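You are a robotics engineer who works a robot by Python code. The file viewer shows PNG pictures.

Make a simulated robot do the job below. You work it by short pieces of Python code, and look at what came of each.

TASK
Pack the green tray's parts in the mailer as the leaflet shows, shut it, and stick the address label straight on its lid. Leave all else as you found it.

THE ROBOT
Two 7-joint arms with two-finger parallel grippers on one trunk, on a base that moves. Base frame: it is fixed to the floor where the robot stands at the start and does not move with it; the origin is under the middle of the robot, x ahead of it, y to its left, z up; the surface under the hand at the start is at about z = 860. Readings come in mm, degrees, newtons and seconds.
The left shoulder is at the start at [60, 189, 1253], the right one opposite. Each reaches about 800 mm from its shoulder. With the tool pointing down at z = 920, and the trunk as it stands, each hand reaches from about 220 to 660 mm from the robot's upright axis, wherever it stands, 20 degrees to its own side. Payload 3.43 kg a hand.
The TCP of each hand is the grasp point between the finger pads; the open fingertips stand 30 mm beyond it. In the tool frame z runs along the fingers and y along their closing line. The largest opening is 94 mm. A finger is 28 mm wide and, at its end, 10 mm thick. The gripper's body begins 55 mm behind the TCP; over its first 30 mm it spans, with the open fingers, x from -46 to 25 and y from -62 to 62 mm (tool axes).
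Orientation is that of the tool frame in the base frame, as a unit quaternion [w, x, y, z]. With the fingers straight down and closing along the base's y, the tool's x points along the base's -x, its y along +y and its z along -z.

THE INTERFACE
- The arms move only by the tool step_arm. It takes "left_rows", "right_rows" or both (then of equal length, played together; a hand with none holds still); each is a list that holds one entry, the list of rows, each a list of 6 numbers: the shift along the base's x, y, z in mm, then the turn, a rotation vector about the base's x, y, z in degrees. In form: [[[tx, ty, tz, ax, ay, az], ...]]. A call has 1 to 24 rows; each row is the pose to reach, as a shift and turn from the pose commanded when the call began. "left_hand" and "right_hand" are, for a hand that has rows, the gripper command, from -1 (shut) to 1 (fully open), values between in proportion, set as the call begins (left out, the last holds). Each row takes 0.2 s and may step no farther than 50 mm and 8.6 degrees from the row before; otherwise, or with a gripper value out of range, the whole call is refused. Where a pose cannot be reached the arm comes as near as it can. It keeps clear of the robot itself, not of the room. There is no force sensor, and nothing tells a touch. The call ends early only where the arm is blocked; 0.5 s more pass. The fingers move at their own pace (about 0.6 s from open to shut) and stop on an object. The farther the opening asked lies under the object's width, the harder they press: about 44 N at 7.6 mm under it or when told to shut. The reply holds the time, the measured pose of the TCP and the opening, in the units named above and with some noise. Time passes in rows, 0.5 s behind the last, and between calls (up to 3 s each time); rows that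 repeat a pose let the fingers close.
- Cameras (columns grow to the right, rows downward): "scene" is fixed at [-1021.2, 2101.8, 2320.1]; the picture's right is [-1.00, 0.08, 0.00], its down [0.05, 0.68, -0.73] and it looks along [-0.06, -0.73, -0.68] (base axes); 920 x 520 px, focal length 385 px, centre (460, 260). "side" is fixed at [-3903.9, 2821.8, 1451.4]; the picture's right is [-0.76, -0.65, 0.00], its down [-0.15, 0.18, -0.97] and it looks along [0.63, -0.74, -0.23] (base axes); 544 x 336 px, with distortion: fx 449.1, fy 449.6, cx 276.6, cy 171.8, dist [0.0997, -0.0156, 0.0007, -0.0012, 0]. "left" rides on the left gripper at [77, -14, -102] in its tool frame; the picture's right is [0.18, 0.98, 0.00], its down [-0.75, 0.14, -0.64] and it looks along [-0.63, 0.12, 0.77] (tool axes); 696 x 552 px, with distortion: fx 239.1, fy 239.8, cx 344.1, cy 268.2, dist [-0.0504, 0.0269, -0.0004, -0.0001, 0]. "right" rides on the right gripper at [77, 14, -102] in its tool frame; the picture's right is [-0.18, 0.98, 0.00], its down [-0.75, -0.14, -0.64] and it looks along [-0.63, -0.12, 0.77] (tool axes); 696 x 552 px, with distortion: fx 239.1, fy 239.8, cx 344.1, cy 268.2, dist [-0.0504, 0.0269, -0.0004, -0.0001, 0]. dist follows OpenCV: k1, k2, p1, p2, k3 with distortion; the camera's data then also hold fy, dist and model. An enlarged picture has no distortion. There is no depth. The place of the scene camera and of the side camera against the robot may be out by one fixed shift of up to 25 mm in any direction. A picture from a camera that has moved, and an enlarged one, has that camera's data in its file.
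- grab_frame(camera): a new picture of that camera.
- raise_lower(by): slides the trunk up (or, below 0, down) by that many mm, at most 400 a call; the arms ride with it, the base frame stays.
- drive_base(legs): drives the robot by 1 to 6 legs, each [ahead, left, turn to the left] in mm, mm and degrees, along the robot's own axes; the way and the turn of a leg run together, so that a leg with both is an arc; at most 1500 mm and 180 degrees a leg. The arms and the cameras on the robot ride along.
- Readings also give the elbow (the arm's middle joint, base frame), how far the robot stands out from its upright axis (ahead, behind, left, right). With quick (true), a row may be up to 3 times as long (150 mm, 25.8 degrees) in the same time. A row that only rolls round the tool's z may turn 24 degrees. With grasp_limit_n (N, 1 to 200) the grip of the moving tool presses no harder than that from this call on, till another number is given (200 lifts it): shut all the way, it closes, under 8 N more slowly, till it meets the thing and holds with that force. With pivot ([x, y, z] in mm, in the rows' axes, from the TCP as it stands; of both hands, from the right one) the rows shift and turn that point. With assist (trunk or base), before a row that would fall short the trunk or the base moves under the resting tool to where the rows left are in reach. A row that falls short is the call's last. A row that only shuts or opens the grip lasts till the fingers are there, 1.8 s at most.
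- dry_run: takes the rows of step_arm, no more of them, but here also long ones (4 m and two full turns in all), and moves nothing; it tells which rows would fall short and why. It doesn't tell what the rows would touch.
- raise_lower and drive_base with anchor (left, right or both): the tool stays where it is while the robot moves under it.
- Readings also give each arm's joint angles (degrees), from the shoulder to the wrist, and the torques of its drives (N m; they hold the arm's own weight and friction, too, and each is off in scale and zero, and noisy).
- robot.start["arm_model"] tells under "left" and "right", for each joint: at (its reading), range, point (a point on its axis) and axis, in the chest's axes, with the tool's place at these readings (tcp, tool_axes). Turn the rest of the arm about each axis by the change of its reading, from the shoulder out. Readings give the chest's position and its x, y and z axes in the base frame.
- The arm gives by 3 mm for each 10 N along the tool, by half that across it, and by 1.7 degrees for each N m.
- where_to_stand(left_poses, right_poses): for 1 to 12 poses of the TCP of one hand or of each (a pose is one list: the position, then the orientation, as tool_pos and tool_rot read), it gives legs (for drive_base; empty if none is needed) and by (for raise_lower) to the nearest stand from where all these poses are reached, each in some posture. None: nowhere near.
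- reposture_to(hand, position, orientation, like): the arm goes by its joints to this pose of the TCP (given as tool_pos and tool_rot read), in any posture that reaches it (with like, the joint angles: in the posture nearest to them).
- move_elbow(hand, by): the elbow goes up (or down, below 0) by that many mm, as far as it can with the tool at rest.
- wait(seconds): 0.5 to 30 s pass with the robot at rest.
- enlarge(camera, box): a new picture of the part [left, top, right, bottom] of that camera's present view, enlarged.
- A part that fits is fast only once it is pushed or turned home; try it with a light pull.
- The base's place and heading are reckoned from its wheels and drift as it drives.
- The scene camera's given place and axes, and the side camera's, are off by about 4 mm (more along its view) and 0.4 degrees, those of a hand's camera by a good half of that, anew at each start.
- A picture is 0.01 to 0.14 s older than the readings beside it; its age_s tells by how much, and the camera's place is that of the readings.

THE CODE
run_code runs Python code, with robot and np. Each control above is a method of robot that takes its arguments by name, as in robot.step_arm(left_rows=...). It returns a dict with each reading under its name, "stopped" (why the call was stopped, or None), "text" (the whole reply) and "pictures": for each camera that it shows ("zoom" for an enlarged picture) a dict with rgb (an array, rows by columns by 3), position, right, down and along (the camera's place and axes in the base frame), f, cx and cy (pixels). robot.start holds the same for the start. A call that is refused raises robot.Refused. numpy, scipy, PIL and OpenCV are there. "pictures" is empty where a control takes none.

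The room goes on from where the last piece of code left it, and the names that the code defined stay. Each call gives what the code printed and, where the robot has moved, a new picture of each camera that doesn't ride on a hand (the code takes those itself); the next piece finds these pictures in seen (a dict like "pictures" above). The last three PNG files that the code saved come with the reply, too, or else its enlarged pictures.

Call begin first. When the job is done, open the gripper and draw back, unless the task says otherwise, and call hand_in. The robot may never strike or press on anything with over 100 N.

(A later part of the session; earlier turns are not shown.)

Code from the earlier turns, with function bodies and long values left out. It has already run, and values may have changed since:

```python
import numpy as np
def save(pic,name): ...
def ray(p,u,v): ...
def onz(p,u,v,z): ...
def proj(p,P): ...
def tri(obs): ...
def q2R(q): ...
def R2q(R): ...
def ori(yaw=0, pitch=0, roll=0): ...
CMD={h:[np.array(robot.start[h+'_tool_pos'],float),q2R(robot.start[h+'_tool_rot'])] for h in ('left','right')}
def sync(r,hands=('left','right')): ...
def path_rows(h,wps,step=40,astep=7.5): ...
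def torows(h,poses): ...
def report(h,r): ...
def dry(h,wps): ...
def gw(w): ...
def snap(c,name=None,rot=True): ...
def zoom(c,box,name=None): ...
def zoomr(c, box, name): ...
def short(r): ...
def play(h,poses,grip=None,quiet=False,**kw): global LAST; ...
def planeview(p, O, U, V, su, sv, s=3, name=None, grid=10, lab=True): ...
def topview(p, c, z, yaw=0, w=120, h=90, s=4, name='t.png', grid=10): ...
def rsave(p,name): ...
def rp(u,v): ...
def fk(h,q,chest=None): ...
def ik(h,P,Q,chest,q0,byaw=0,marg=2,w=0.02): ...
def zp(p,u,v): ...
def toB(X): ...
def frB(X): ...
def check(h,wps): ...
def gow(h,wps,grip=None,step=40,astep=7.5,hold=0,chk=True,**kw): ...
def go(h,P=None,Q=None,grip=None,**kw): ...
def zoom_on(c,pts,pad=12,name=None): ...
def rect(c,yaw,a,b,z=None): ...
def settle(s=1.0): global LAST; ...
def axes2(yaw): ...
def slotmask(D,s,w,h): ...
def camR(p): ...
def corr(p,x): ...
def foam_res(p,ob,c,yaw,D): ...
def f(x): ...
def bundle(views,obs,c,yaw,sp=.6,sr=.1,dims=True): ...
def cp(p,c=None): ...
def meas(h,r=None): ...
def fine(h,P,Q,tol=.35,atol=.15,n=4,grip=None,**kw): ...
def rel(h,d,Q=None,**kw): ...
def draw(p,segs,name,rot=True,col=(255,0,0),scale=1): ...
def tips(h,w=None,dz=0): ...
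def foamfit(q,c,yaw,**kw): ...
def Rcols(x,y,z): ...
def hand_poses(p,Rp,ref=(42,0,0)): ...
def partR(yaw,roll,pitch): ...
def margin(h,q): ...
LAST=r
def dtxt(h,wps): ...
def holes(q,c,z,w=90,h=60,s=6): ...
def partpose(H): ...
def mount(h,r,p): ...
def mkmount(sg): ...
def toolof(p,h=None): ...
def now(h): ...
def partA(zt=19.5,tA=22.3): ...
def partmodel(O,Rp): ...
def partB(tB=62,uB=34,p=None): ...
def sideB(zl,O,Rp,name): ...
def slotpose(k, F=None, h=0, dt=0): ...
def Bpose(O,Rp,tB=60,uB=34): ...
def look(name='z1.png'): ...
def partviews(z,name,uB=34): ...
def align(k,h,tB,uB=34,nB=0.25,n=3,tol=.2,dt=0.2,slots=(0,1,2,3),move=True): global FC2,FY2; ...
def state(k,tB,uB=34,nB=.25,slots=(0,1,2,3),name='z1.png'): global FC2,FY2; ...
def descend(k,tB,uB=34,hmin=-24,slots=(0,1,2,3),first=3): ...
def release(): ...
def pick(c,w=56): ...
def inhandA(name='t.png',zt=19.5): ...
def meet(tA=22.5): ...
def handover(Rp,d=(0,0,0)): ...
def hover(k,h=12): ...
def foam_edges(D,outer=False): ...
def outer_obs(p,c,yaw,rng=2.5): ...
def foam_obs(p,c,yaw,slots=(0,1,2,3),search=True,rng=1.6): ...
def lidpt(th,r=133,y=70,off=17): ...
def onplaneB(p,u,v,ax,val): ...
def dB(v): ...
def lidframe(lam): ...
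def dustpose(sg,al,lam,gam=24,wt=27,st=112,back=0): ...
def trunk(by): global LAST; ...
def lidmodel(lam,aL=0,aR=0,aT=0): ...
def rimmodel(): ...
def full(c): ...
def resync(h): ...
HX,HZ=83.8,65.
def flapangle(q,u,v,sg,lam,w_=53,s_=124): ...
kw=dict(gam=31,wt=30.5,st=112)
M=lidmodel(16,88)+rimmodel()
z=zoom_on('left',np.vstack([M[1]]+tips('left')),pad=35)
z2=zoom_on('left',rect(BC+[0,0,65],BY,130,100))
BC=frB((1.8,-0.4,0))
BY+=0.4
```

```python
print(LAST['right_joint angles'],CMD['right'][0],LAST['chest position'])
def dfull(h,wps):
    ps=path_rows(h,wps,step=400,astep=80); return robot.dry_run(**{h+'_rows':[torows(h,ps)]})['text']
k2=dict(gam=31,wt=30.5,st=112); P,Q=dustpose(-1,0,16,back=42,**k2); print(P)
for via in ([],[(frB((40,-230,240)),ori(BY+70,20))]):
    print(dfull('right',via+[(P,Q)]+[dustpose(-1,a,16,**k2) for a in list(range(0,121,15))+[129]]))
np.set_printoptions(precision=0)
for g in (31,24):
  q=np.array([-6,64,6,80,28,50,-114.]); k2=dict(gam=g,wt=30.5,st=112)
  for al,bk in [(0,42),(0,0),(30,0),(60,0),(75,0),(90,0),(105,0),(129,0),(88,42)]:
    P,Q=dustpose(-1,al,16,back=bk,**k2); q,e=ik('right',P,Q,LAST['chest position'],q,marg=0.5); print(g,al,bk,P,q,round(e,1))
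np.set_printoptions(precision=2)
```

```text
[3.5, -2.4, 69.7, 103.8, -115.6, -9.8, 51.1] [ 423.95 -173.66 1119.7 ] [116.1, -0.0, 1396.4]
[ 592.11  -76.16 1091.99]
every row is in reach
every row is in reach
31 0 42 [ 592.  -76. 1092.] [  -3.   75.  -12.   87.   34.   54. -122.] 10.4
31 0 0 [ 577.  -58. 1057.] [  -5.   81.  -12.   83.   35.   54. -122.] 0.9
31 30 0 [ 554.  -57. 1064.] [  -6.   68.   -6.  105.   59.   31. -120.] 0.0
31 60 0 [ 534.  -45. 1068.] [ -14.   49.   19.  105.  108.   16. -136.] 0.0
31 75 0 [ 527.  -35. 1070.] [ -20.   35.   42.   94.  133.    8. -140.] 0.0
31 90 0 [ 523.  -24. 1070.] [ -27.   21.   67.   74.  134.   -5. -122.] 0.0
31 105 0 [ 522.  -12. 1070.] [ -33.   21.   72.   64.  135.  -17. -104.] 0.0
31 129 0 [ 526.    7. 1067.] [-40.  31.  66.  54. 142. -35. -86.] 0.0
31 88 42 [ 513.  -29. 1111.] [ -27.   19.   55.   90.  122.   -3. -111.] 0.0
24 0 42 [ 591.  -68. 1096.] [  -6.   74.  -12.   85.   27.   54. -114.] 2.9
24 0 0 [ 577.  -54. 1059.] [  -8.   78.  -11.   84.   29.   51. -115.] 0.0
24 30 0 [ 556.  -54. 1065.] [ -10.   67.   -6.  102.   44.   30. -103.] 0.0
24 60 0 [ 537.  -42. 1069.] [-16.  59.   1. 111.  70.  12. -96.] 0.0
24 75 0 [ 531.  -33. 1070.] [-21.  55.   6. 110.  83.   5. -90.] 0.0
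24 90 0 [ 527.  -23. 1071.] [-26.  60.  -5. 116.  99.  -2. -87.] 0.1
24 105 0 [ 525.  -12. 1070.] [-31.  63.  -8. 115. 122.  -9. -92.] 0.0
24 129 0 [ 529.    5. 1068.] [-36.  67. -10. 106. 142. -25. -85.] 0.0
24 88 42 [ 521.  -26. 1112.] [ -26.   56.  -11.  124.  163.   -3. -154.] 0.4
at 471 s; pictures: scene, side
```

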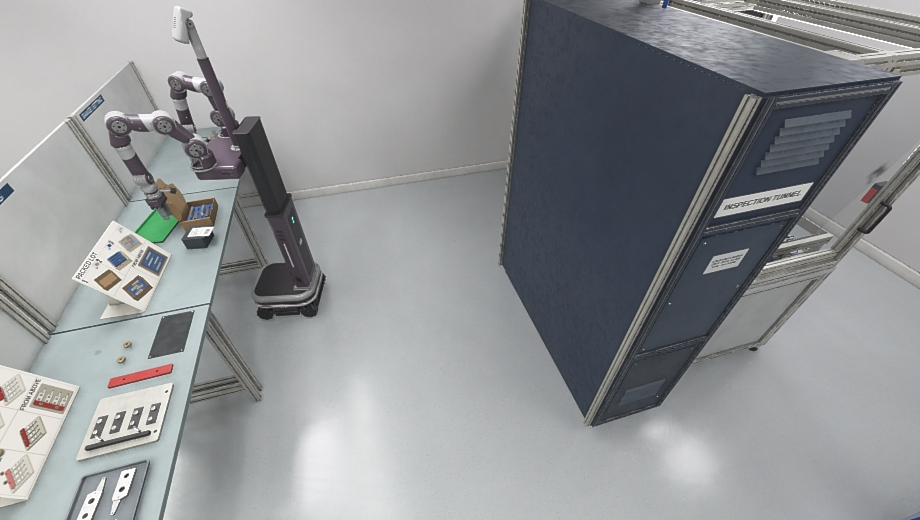

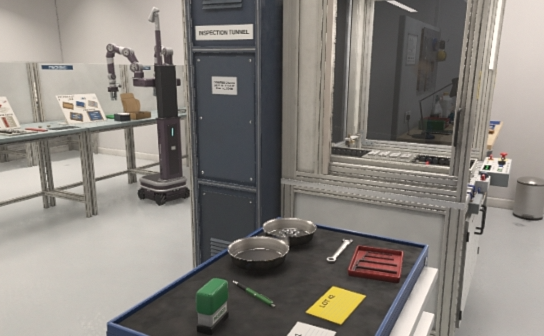

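```python
resync('right'); k2=dict(gam=31,wt=30.5,st=112)
gow('right',[(frB((40,-230,245)),ori(BY+70,20)),dustpose(-1,0,16,back=55,**k2),dustpose(-1,0,16,back=35,**k2)],grip=gw(30),step=25,astep=6,hold=2); settle()
M=lidmodel(16,87)+rimmodel()
z=zoom_on('right',np.vstack([M[2]]+tips('right')),pad=25); draw(cp(z),M,'z1.png',scale=2); print(LAST['right_joint angles'])
```

```text
right pos [ 590.   -71.1 1086. ] err [ 0.37  1.97 -0.22] aerr [0.16 0.32 0.01] w 30.5 t 474.1 
[-3.3, 59.0, 28.0, 56.1, -148.7, -62.7, 62.4]
at 475 s; pictures: scene, side, z1.png
```

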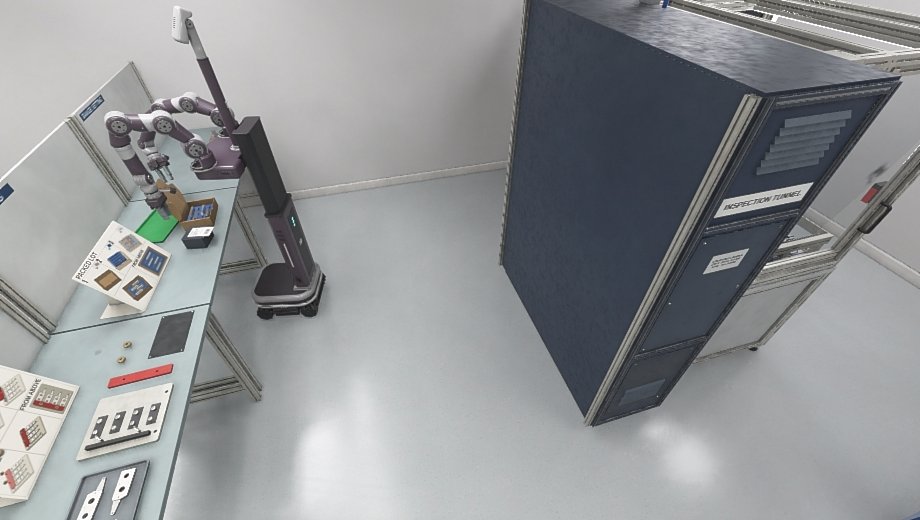

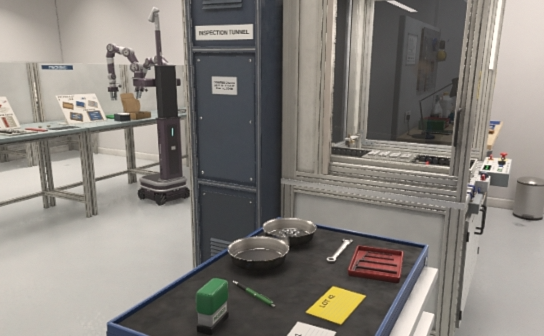

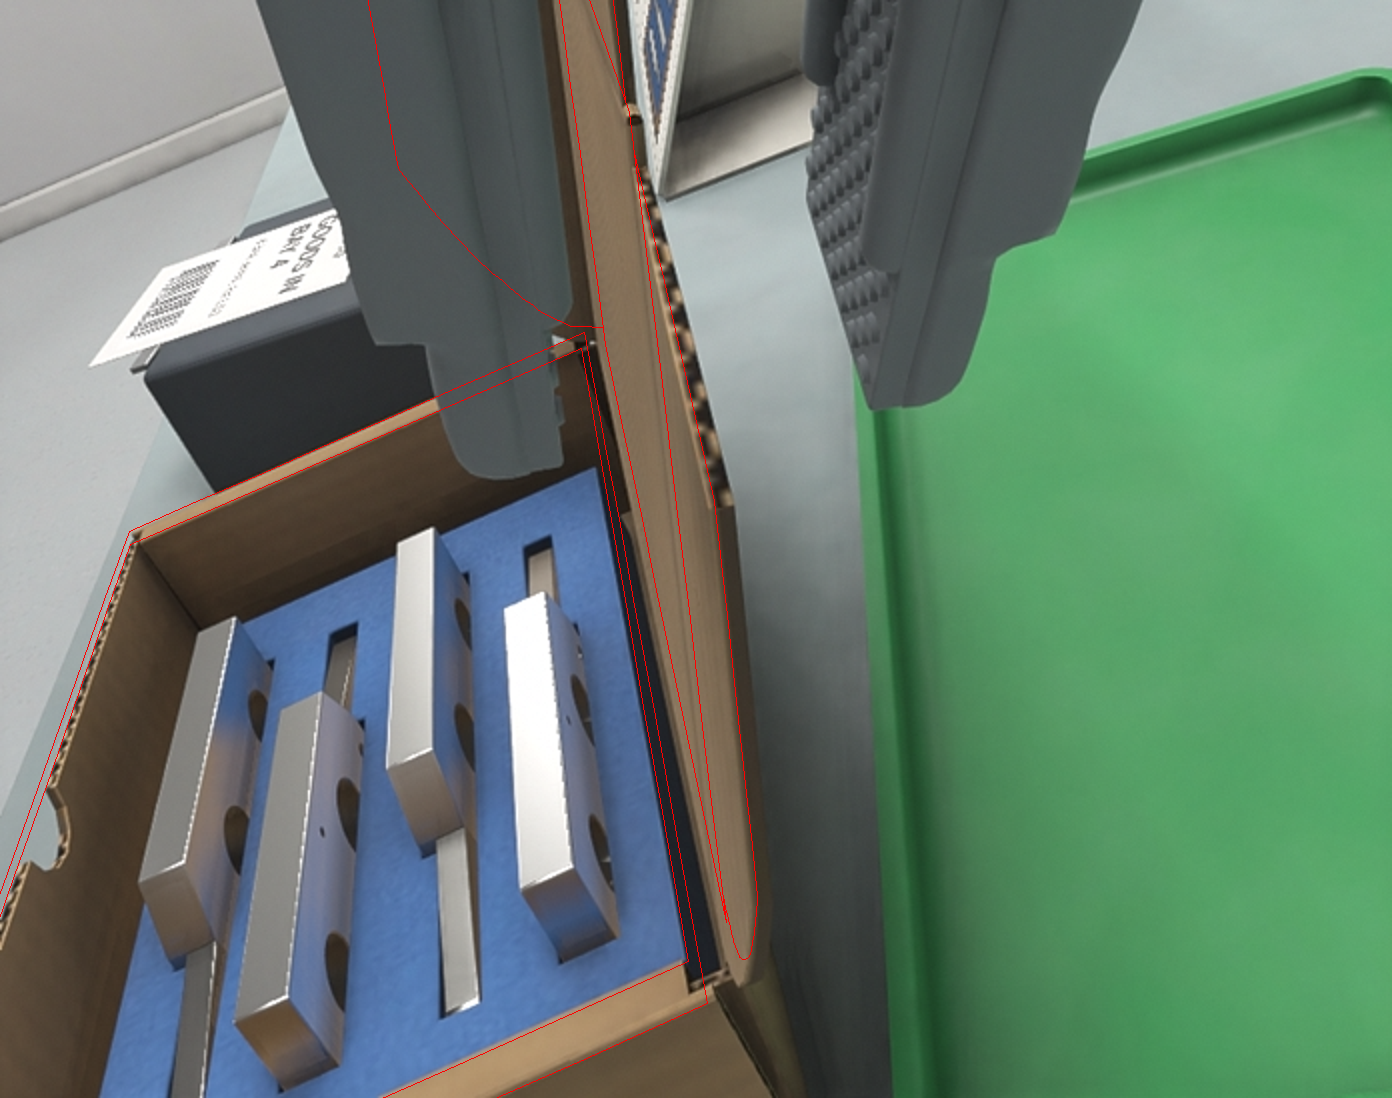

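```python
resync('right'); HX+=0.7
path=[dustpose(-1,a,16,**k2) for a in list(range(5,131,5))+[131]]
print(dfull('right',[dustpose(-1,0,16,**k2)]+path[1::2]))
go('right',*dustpose(-1,0,16,**k2),step=10,hold=2)
rel('right',[0,0,0],grip=-1,hold=4,grasp_limit_n=25); assert 1<LAST['right_gripper_width']<4
gow('right',path,hold=5,chk=False)
zoom('scene',[120,140,230,250],'z3.png')
gow('right',[dustpose(-1,a,16,**k2) for a in range(125,88,-6)],hold=2,chk=False)
rel('right',[0,0,0],grip=gw(30),hold=4)
go('right',*dustpose(-1,89,16,back=42,**k2),step=12,hold=2); settle(2)
M=lidmodel(16,87,89)+rimmodel()
z=zoom_on('right',np.vstack([M[2]]+tips('right')),pad=35); draw(cp(z),M,'z1.png',scale=2)
z2=zoom_on('right',rect(BC+[0,0,65],BY,130,100)); topview(cp(z2),BC,925,BY,w=130,h=105,s=4,name='t.png')
```

```text
every row is in reach
right pos [ 576.5  -57.7 1057.5] err [-1.37 -0.25  0.12] aerr [-0.05 -0.15  0.09] w 30.5 t 476.4 
right pos [ 575.7  -56.2 1057.9] err [-2.17  1.25  0.52] aerr [-0.29  0.19 -0.04] w 1.8 t 478.6 
right pos [ 525.9    7.9 1067.7] err [-0.98 -0.24  0.76] aerr [-0.06  0.4  -0.31] w 1.8 t 485.4 
right pos [ 523.   -24.6 1069.9] err [-0.98 -0.08 -0.14] aerr [ 0.16 -0.08  0.07] w 1.8 t 487.3 
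right pos [ 523.4  -23.7 1069.9] err [-0.58  0.82 -0.14] aerr [ 0.16 -0.08  0.07] w 29.9 t 488.7 
right pos [ 512.9  -26.5 1109.4] err [-0.63  1.05 -1.21] aerr [ 0.16 -0.08  0.07] w 29.9 t 490.0
at 492 s; pictures: scene, side, z3.png, z1.png, t.png
```

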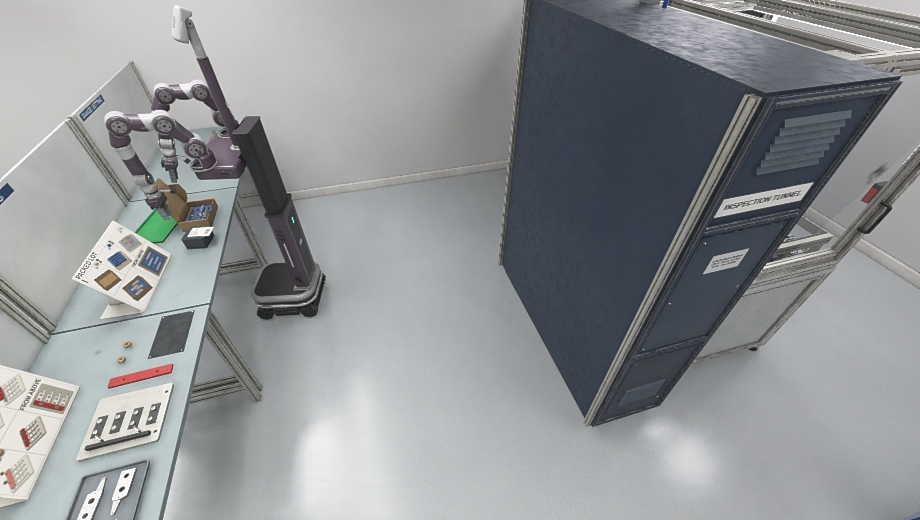

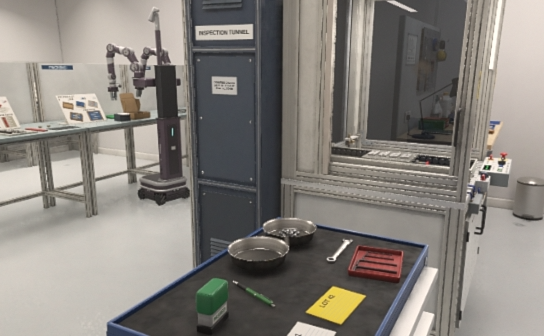

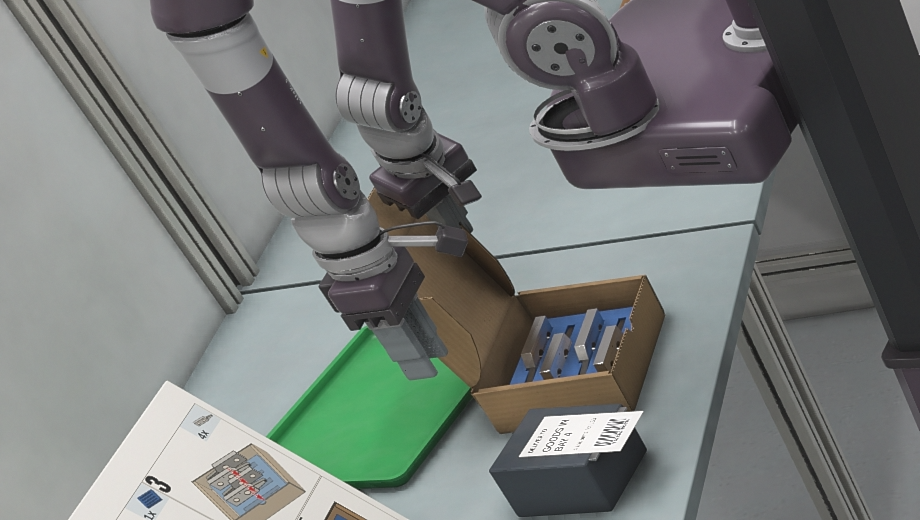

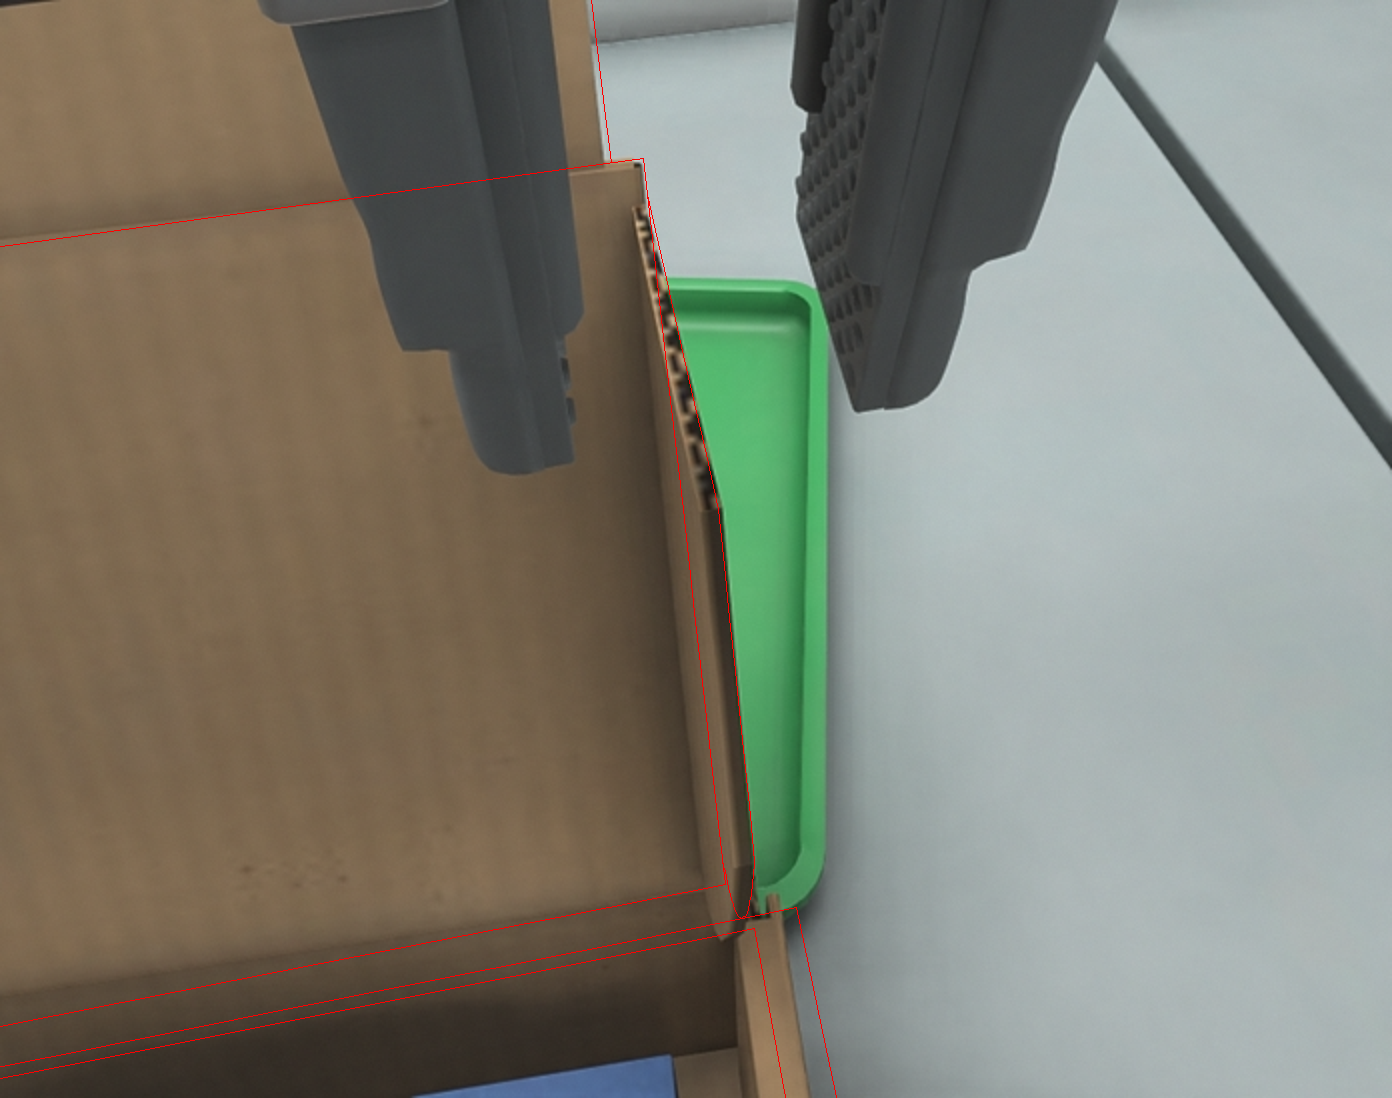

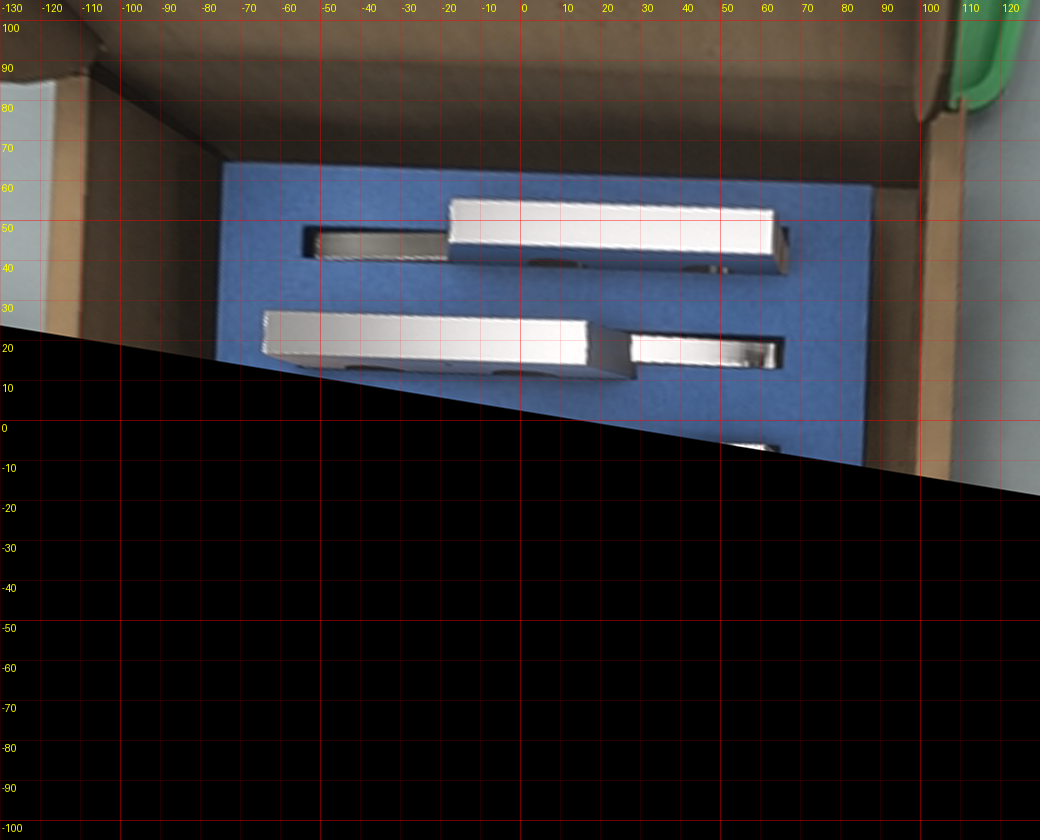

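```python
BC=frB((3.8,5.8,0)); BY-=2.1; HX=83.8; print(BC,BY)
def tuckpose(al,lam,gam=45,yc=-40,vt=39,back=0,sg=-1,cam=1):
    H,s,w,y=lidframe(lam); a=np.radians(al); g=np.radians(gam)
    f=s*np.cos(a)+w*np.sin(a); z=-(np.cos(g)*f+np.sin(g)*sg*y); x=cam*(np.cos(g)*sg*y-np.sin(g)*f)
    tip=H+s*150+y*yc+f*vt
    return tip-z*(30+back),Rcols(x,np.cross(z,x),z)
np.set_printoptions(precision=0)
for g in (30,45,60):
  for cam in (1,):
    print(g,cam,dfull('right',[(frB((70,-140,310)),ori(BY+60,15)),tuckpose(0,16,g,back=45,cam=cam)]+[tuckpose(a,16,g,cam=cam) for a in range(0,106,15)]+[tuckpose(72,16,g,cam=cam),tuckpose(72,16,g,back=45,cam=cam)])[:300])
    q=np.array([-3,59,28,56,-148,-62,62.])
    for al,bk in [(0,45),(0,0),(30,0),(60,0),(90,0),(105,0)]:
        P,Q=tuckpose(al,16,g,back=bk,cam=cam); q,e=ik('right',P,Q,LAST['chest position'],q,marg=0.5); print('   ',al,bk,P,q,round(e,1))
np.set_printoptions(precision=2)
```

```text
[425.12  62.49 860.  ] 12.100000000000001
30 1 every row is in reach
    0 45 [ 592.   19. 1169.] [ -14.   50.   25.   60. -146.  -64.   75.] 0.0
    0 0 [ 577.   39. 1132.] [ -16.   53.   28.   59. -143.  -60.   74.] 0.0
    30 0 [ 544.   32. 1132.] [ -18.   16.   71.   64. -111.  -31.   30.] 0.0
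    60 0 [ 515.   25. 1116.] [-20.   4.  94.  69. -39. -41. -53.] 0.0
    90 0 [ 498.   22. 1087.] [-23.  33.  94.  60. -20. -83. -84.] 0.0
    105 0 [ 495.   21. 1070.] [-23.  52.  92.  45. -19. -98. -92.] 0.0
45 1 every row is in reach
    0 45 [ 592.    3. 1158.] [  -7.   53.   28.   59. -133.  -69.   62.] 0.0
    0 0 [ 577.   32. 1127.] [ -11.   56.   30.   59. -129.  -65.   60.] 0.0
    30 0 [ 546.   26. 1128.] [ -10.   29.   60.   69. -100.  -46.   12.] 0.0
    60 0 [ 519.   20. 1113.] [ -9.  17.  88.  63. -65. -54. -42.] 0.0
    90 0 [ 504.   17. 1086.] [ -9.  36.  94.  50. -49. -79. -79.] 0.0
    105 0 [ 501.   16. 1070.] [ -9.  53.  92.  37. -48. -90. -91.] 0.0
60 1 every row is in reach
    0 45 [ 590.   -9. 1143.] [  -1.   60.   30.   56. -122.  -77.   52.] 0.0
    0 0 [ 576.   27. 1121.] [  -6.   61.   31.   56. -118.  -73.   50.] 0.0
    30 0 [ 549.   21. 1122.] [  -5.   44.   51.   66. -100.  -63.    6.] 0.0
    60 0 [ 525.   16. 1108.] [ -3.  38.  69.  64. -81. -67. -38.] 0.0
    90 0 [ 511.   13. 1084.] [ -2.  49.  77.  51. -72. -81. -73.] 0.0
    105 0 [ 509.   13. 1070.] [ -1.  60.  76.  42. -71. -89. -87.] 0.0
at 492 s; pictures: scene, side
```

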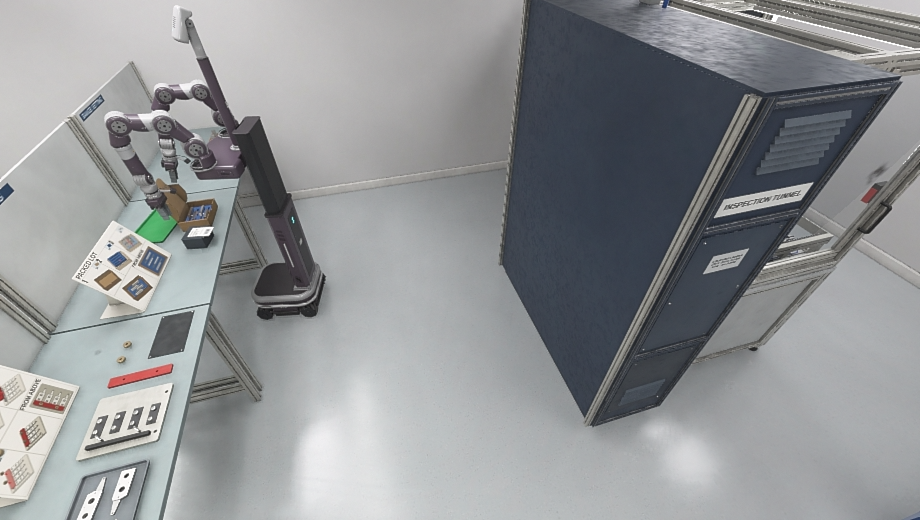

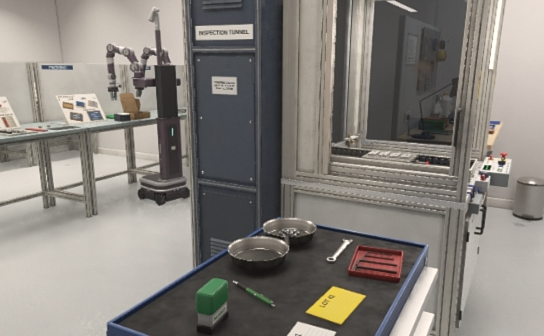

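```python
resync('right')
P0,Q0=tuckpose(0,16,back=50)
gow('right',[(frB((60,-125,300)),ori(BY+30,15)),(frB((90,-120,335)),ori(BY+70,25)),(P0+[0,0,15],Q0),(P0,Q0)],grip=gw(30),step=25,astep=6,hold=2); settle()
M=lidmodel(16,87,87)+rimmodel()
z=zoom_on('right',np.vstack([M[3][:5]]+tips('right')),pad=25); draw(cp(z),M,'z1.png',scale=2); print(LAST['right_joint angles'])
zoom('scene',[120,140,230,250],'z3.png')
```

```text
right pos [ 591.1   -0.6 1162.5] err [-2.38 -0.42  1.44] aerr [-0.43 -0.06  0.01] w 29.9 t 496.3 
[-6.6, 56.6, 16.0, 69.9, -132.5, -67.2, 60.2]
at 497 s; pictures: scene, side, z1.png, z3.png
```

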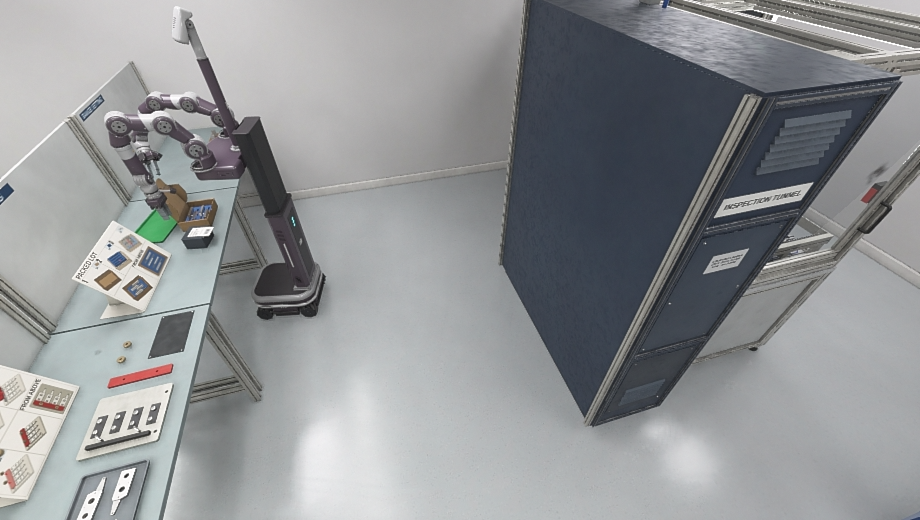

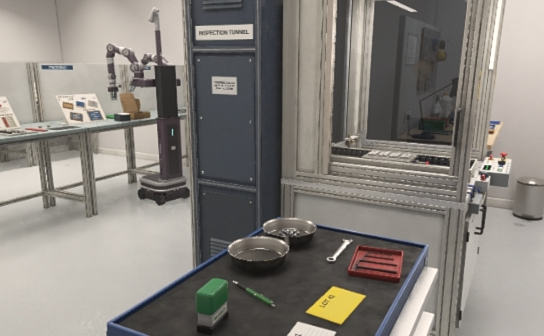

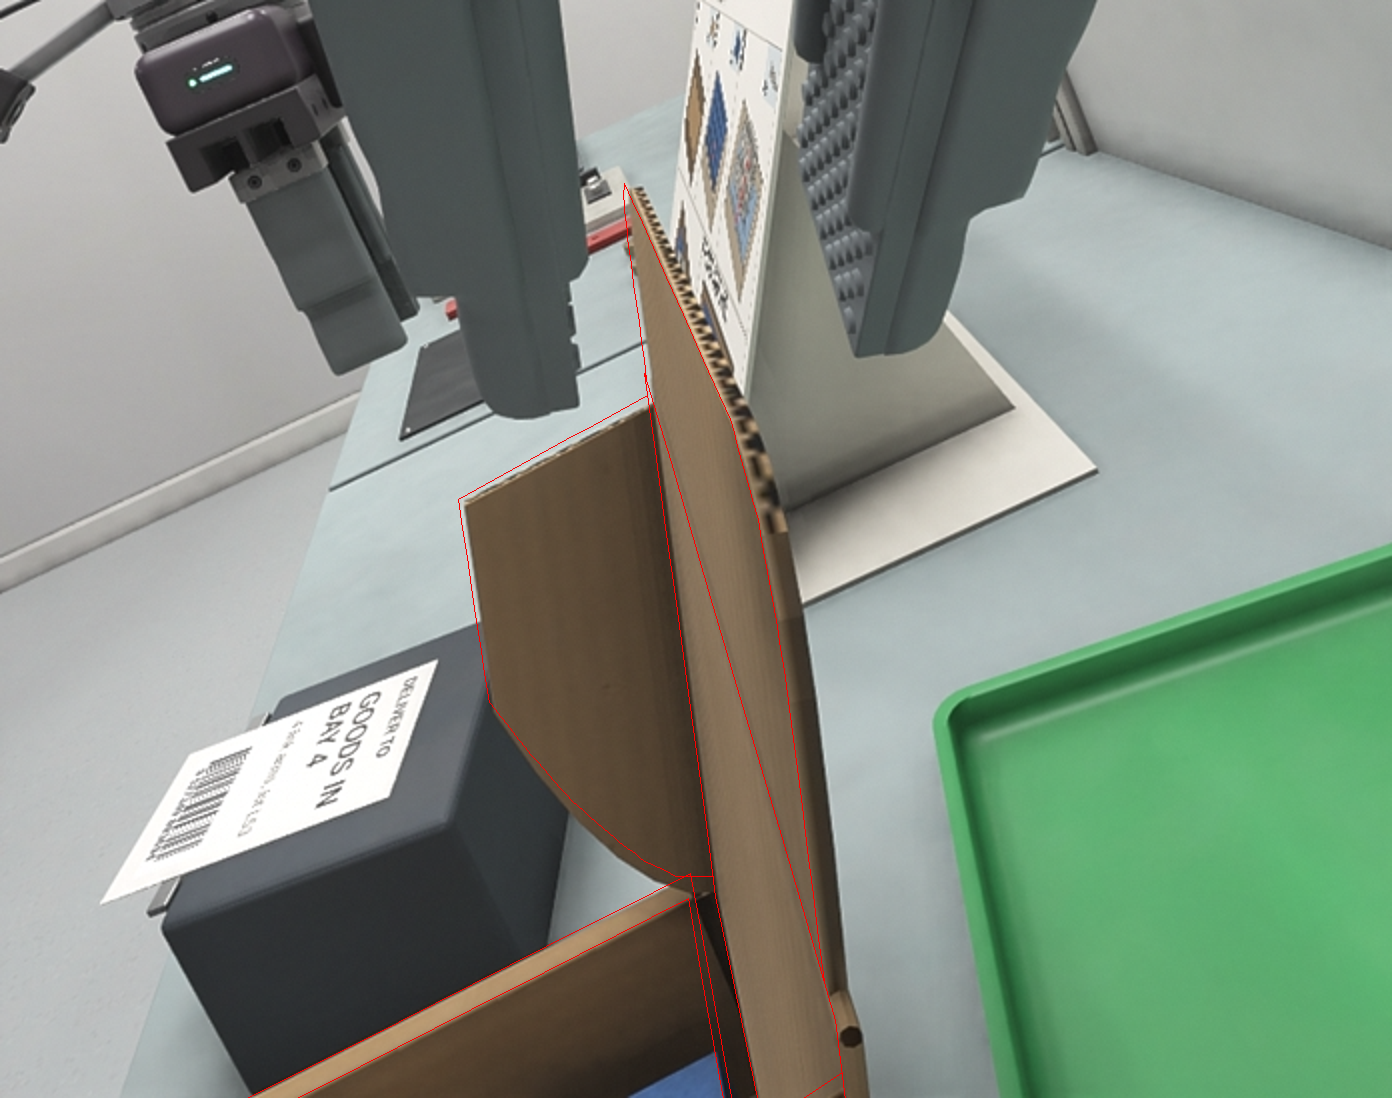

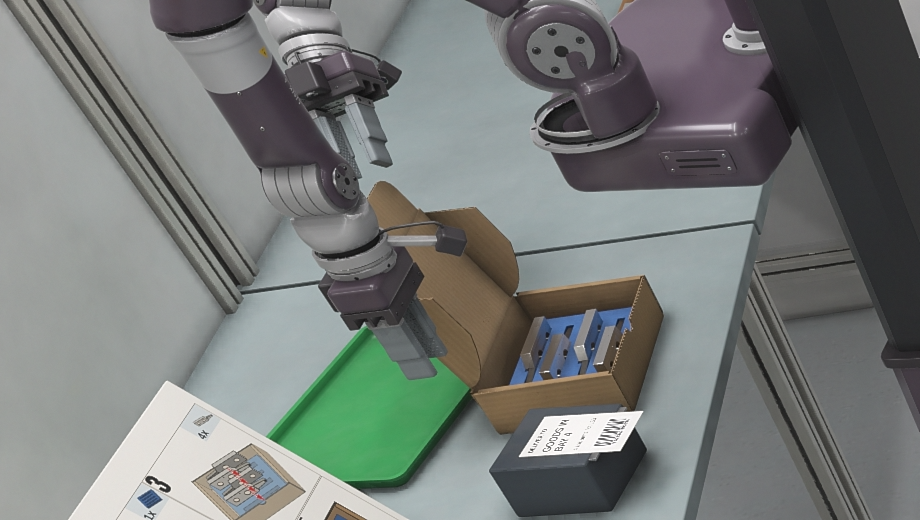

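```python
resync('right'); kt=dict(vt=41)
lamf=lambda a:16.5-9*min(1,a/35)
path=[tuckpose(a,lamf(a),**kt) for a in range(4,106,4)]+[tuckpose(105,7.5,**kt)]
back=[tuckpose(a,7.5+9*(105-a)/35,**kt) for a in range(101,68,-4)]
print(dfull('right',[tuckpose(0,16.5,**kt)]+path[1::2]+back[1::2]))
go('right',*tuckpose(0,16.5,**kt),step=10,hold=2)
rel('right',[0,0,0],grip=-1,hold=4,grasp_limit_n=30); assert 1<LAST['right_gripper_width']<5
gow('right',path[:13],hold=1,chk=False)
zoom('scene',[120,140,230,250],'z2.png')
gow('right',path[13:],hold=4,chk=False)
zoom('scene',[120,140,230,250],'z3.png')
M=lidmodel(7.5,87,87,105)+rimmodel(); draw(cp(full('right')),M,'z1.png',scale=2)
```

```text
every row is in reach
right pos [ 579.9   35.2 1128.7] err [1.08 2.36 0.23] aerr [ 0.07 -0.03 -0.12] w 29.9 t 498.8 
right pos [ 579.9   35.4 1129. ] err [1.08 2.56 0.53] aerr [-0.    0.04 -0.08] w 6.0 t 500.8 
Traceback (most recent call last):
  File "code90", line 8, in <module>
    rel('right',[0,0,0],grip=-1,hold=4,grasp_limit_n=30); assert 1<LAST['right_gripper_width']<5
                                                                 ^^^^^^^^^^^^^^^^^^^^^^^^^^^^^^^
AssertionError
at 501 s; pictures: scene, side
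```

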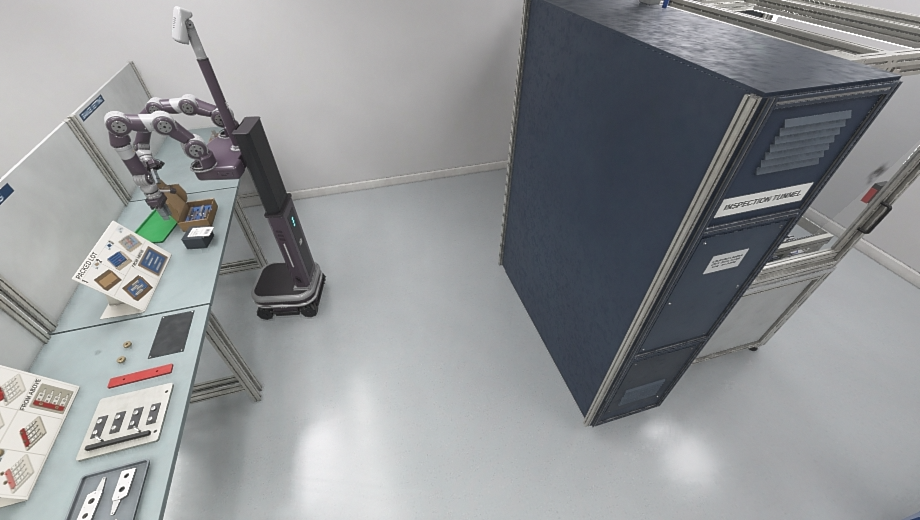

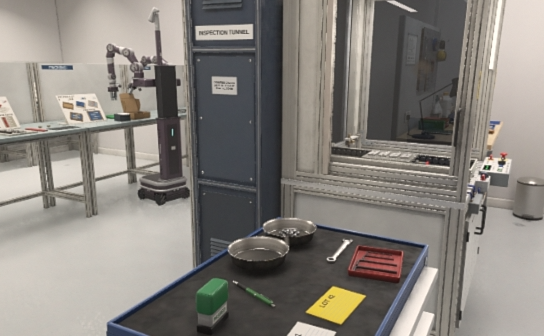

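```python
z=zoom_on('right',np.vstack(tips('right')+tips('right',dz=-45)),pad=30,name='z1.png')
```

```text
at 501 s; pictures: z1.png
```

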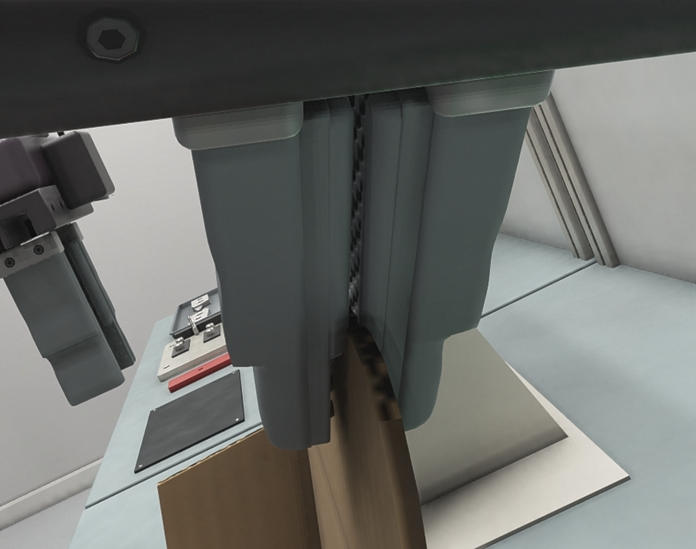

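```python
kt=dict(vt=45.5,gam=35)
path=[tuckpose(a,lamf(a),**kt) for a in range(4,106,4)]+[tuckpose(105,7.5,**kt)]
back=[tuckpose(a,7.5+9*(105-a)/35,**kt) for a in range(101,68,-4)]
print(dfull('right',[tuckpose(0,16.5,**kt)]+path[1::2]+back[1::2]))
rel('right',[0,0,0],grip=gw(24),hold=3); resync('right')
go('right',*tuckpose(0,16.5,**kt),step=10,astep=4,hold=2)
rel('right',[0,0,0],grip=-1,hold=4,grasp_limit_n=200)
z=zoom_on('right',np.vstack(tips('right')+tips('right',dz=-45)),pad=30,name='z1.png')
```

```text
every row is in reach
right pos [ 580.1   35.5 1129. ] err [1.28 2.66 0.53] aerr [ 0.06  0.27 -0.  ] w 24.1 t 502.0 
right pos [ 580.4   37.2 1136.2] err [ 0.24 -0.02  0.19] aerr [ 0.05 -0.31  0.24] w 24.1 t 503.1 
right pos [ 580.5   37.7 1136.5] err [0.34 0.48 0.49] aerr [-0.16 -0.26  0.04] w 1.6 t 504.5
at 505 s; pictures: scene, side, z1.png
```

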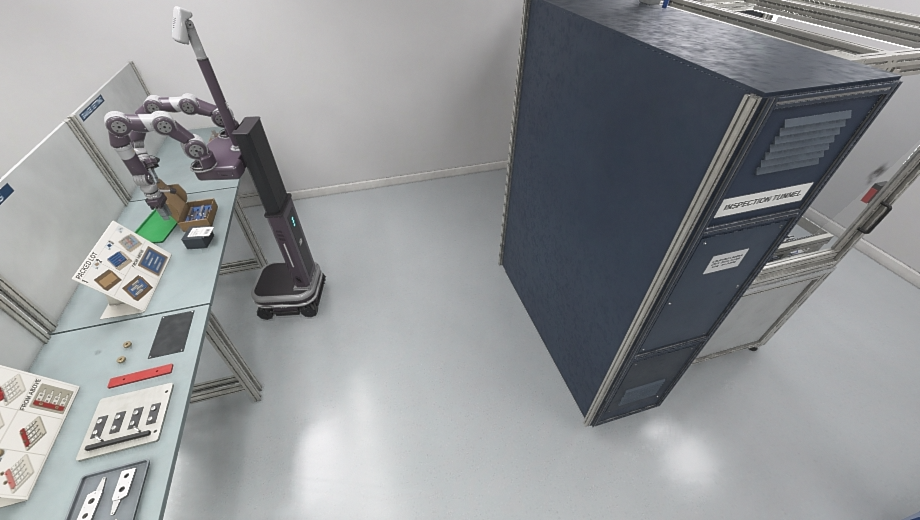

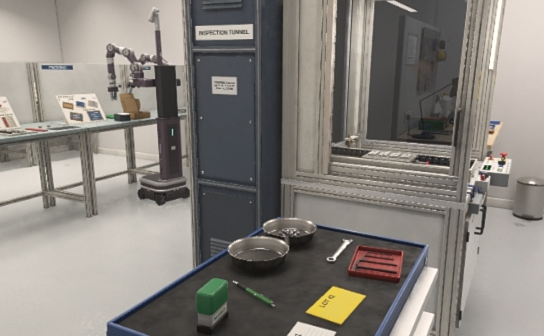

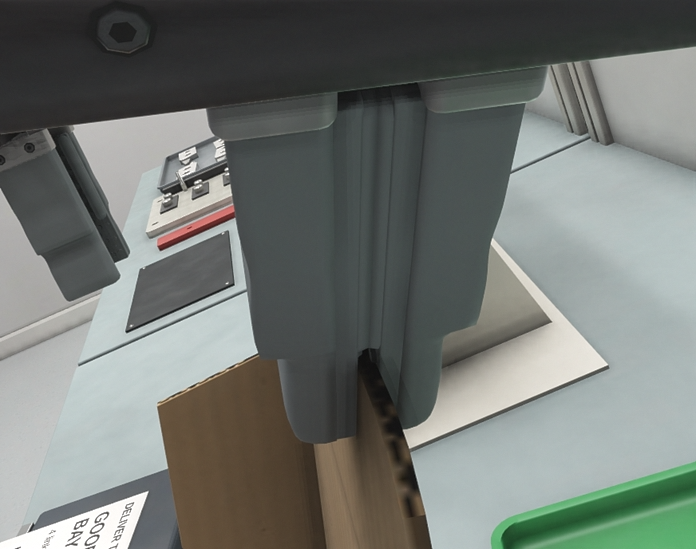

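```python
print(dtxt('left',[(frB((0,290,190)),ori(BY-90,40))]))
go('left',frB((-20,290,200)),ori(BY-80,35),grip=1)
gow('right',path[:13],hold=1,chk=False); settle(.5)
M=lidmodel(7.5,87,87,52)+rimmodel(); z=zoom_on('left',np.vstack(M),pad=20); draw(cp(z),M,'z1.png',scale=2)
zoom('scene',[120,140,230,250],'z3.png')
```

```text
every row is in reach
left pos [ 343.8  344.6 1056.6] err [-0.97  2.74 -3.4 ] aerr [ 0.6  -0.22 -0.11] w 93.9 t 507.5 
right pos [ 489.2   18.1 1124.2] err [-0.97  0.17  0.5 ] aerr [-0.28  0.04  0.11] w 1.6 t 510.4
at 511 s; pictures: scene, side, z1.png, z3.png
```

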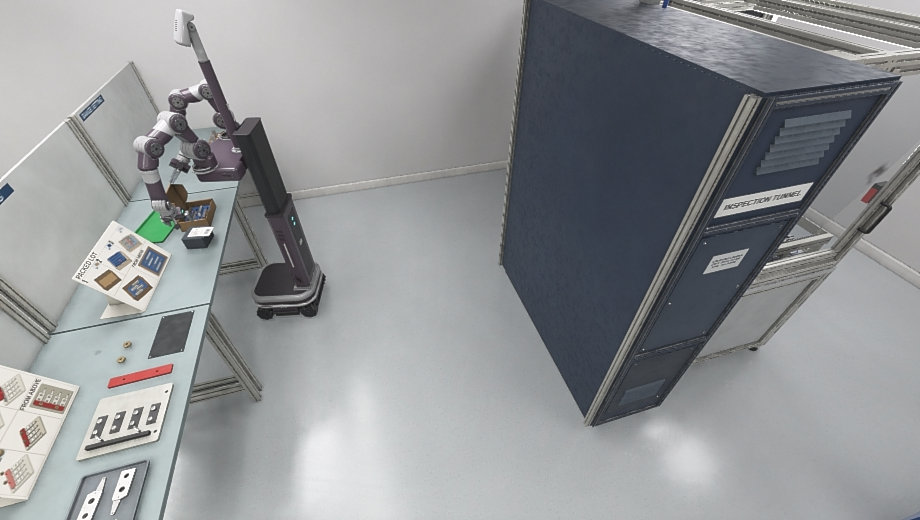

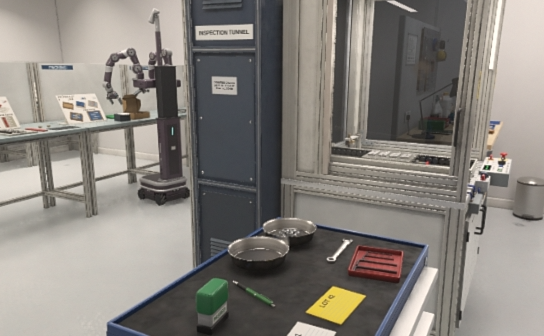

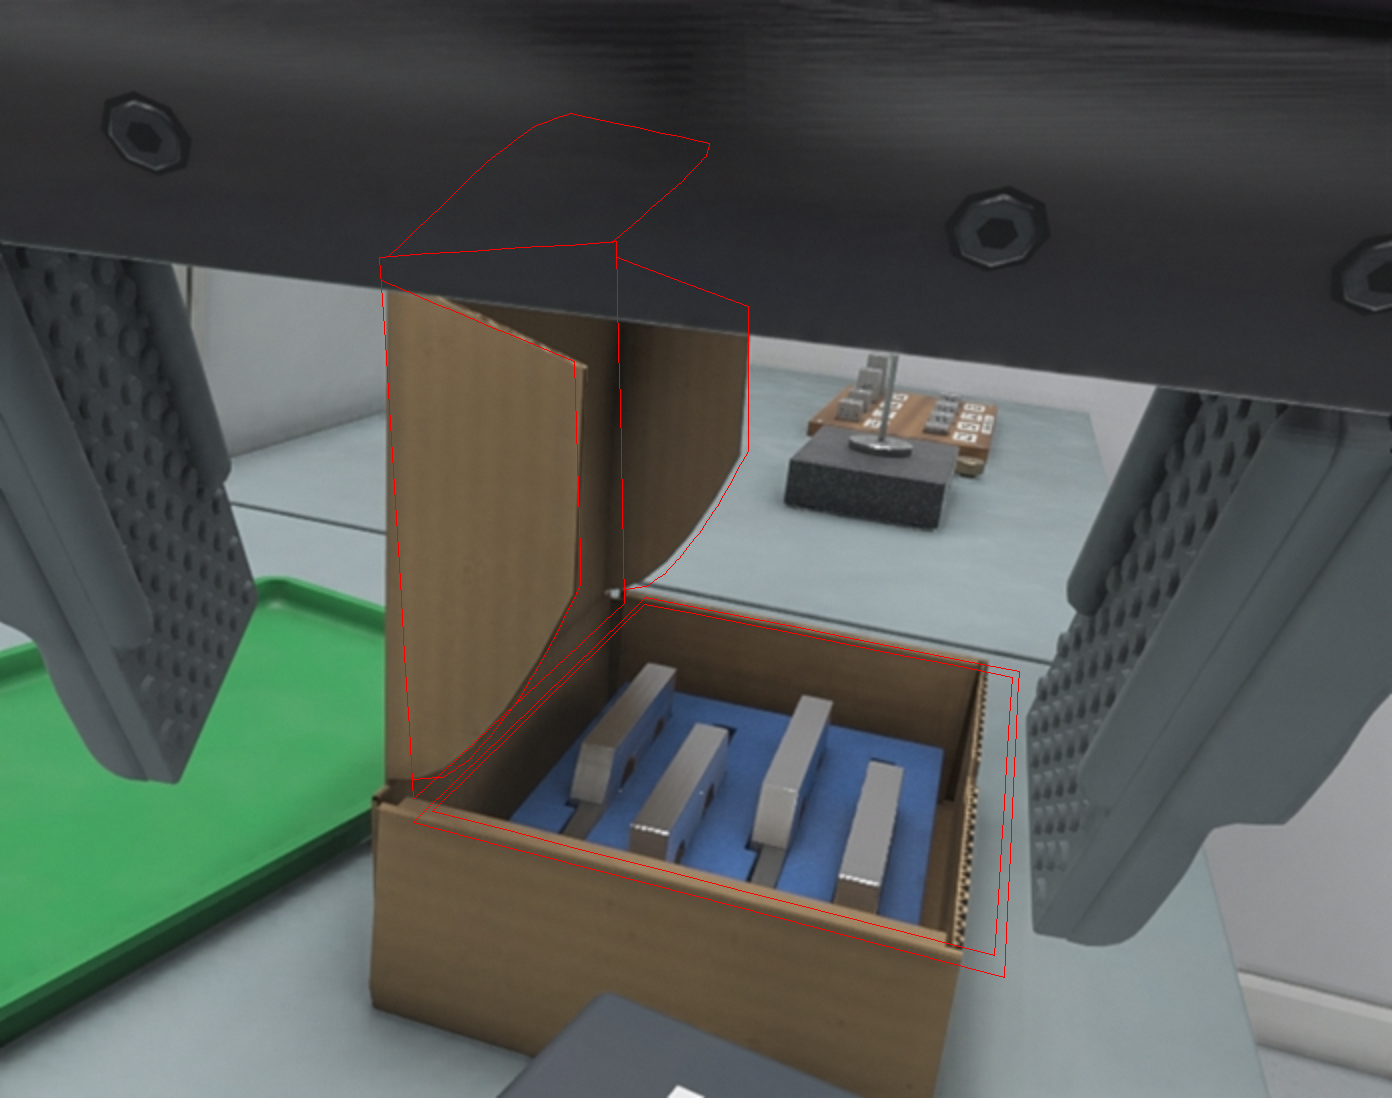

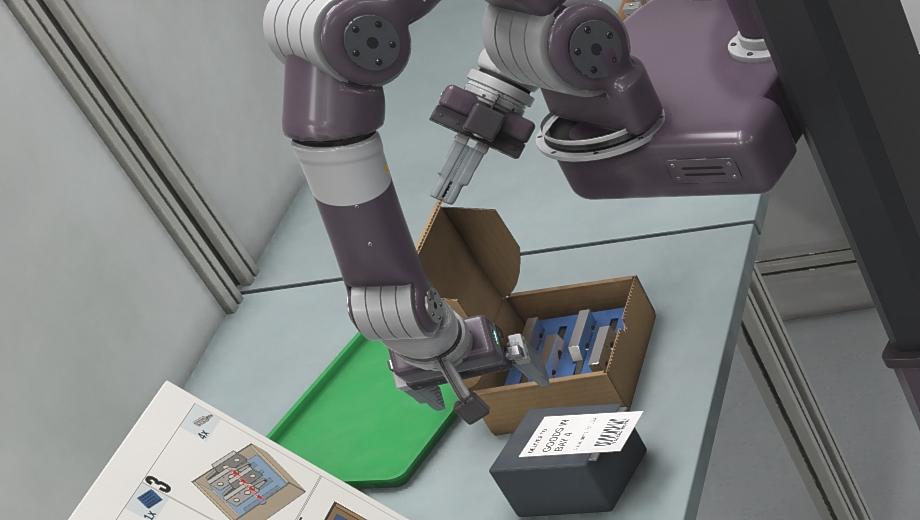

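```python
lam2=lambda a:7.5-3.5*min(1,(a-52)/20)
path=[tuckpose(a,lam2(a),**kt) for a in range(56,109,4)]
back=[tuckpose(a,4+7*(108-a)/32,**kt) for a in range(104,75,-4)]
print(dfull('right',path+back))
gow('right',path,hold=4,chk=False)
M=lidmodel(4,87,87,108)+rimmodel(); z=zoom_on('left',np.vstack(M),pad=20); draw(cp(z),M,'z1.png',scale=2)
zoom('scene',[120,140,230,250],'z3.png'); print(LAST['right_joint angles'])
```

```text
every row is in reach
right pos [ 462.2   13.4 1058.1] err [-0.6   1.34  0.42] aerr [-0.1   0.52  0.15] w 1.6 t 514.6 
[-18.7, 65.2, 84.5, 44.8, -31.6, -113.5, -105.4]
at 515 s; pictures: scene, side, z1.png, z3.png
```

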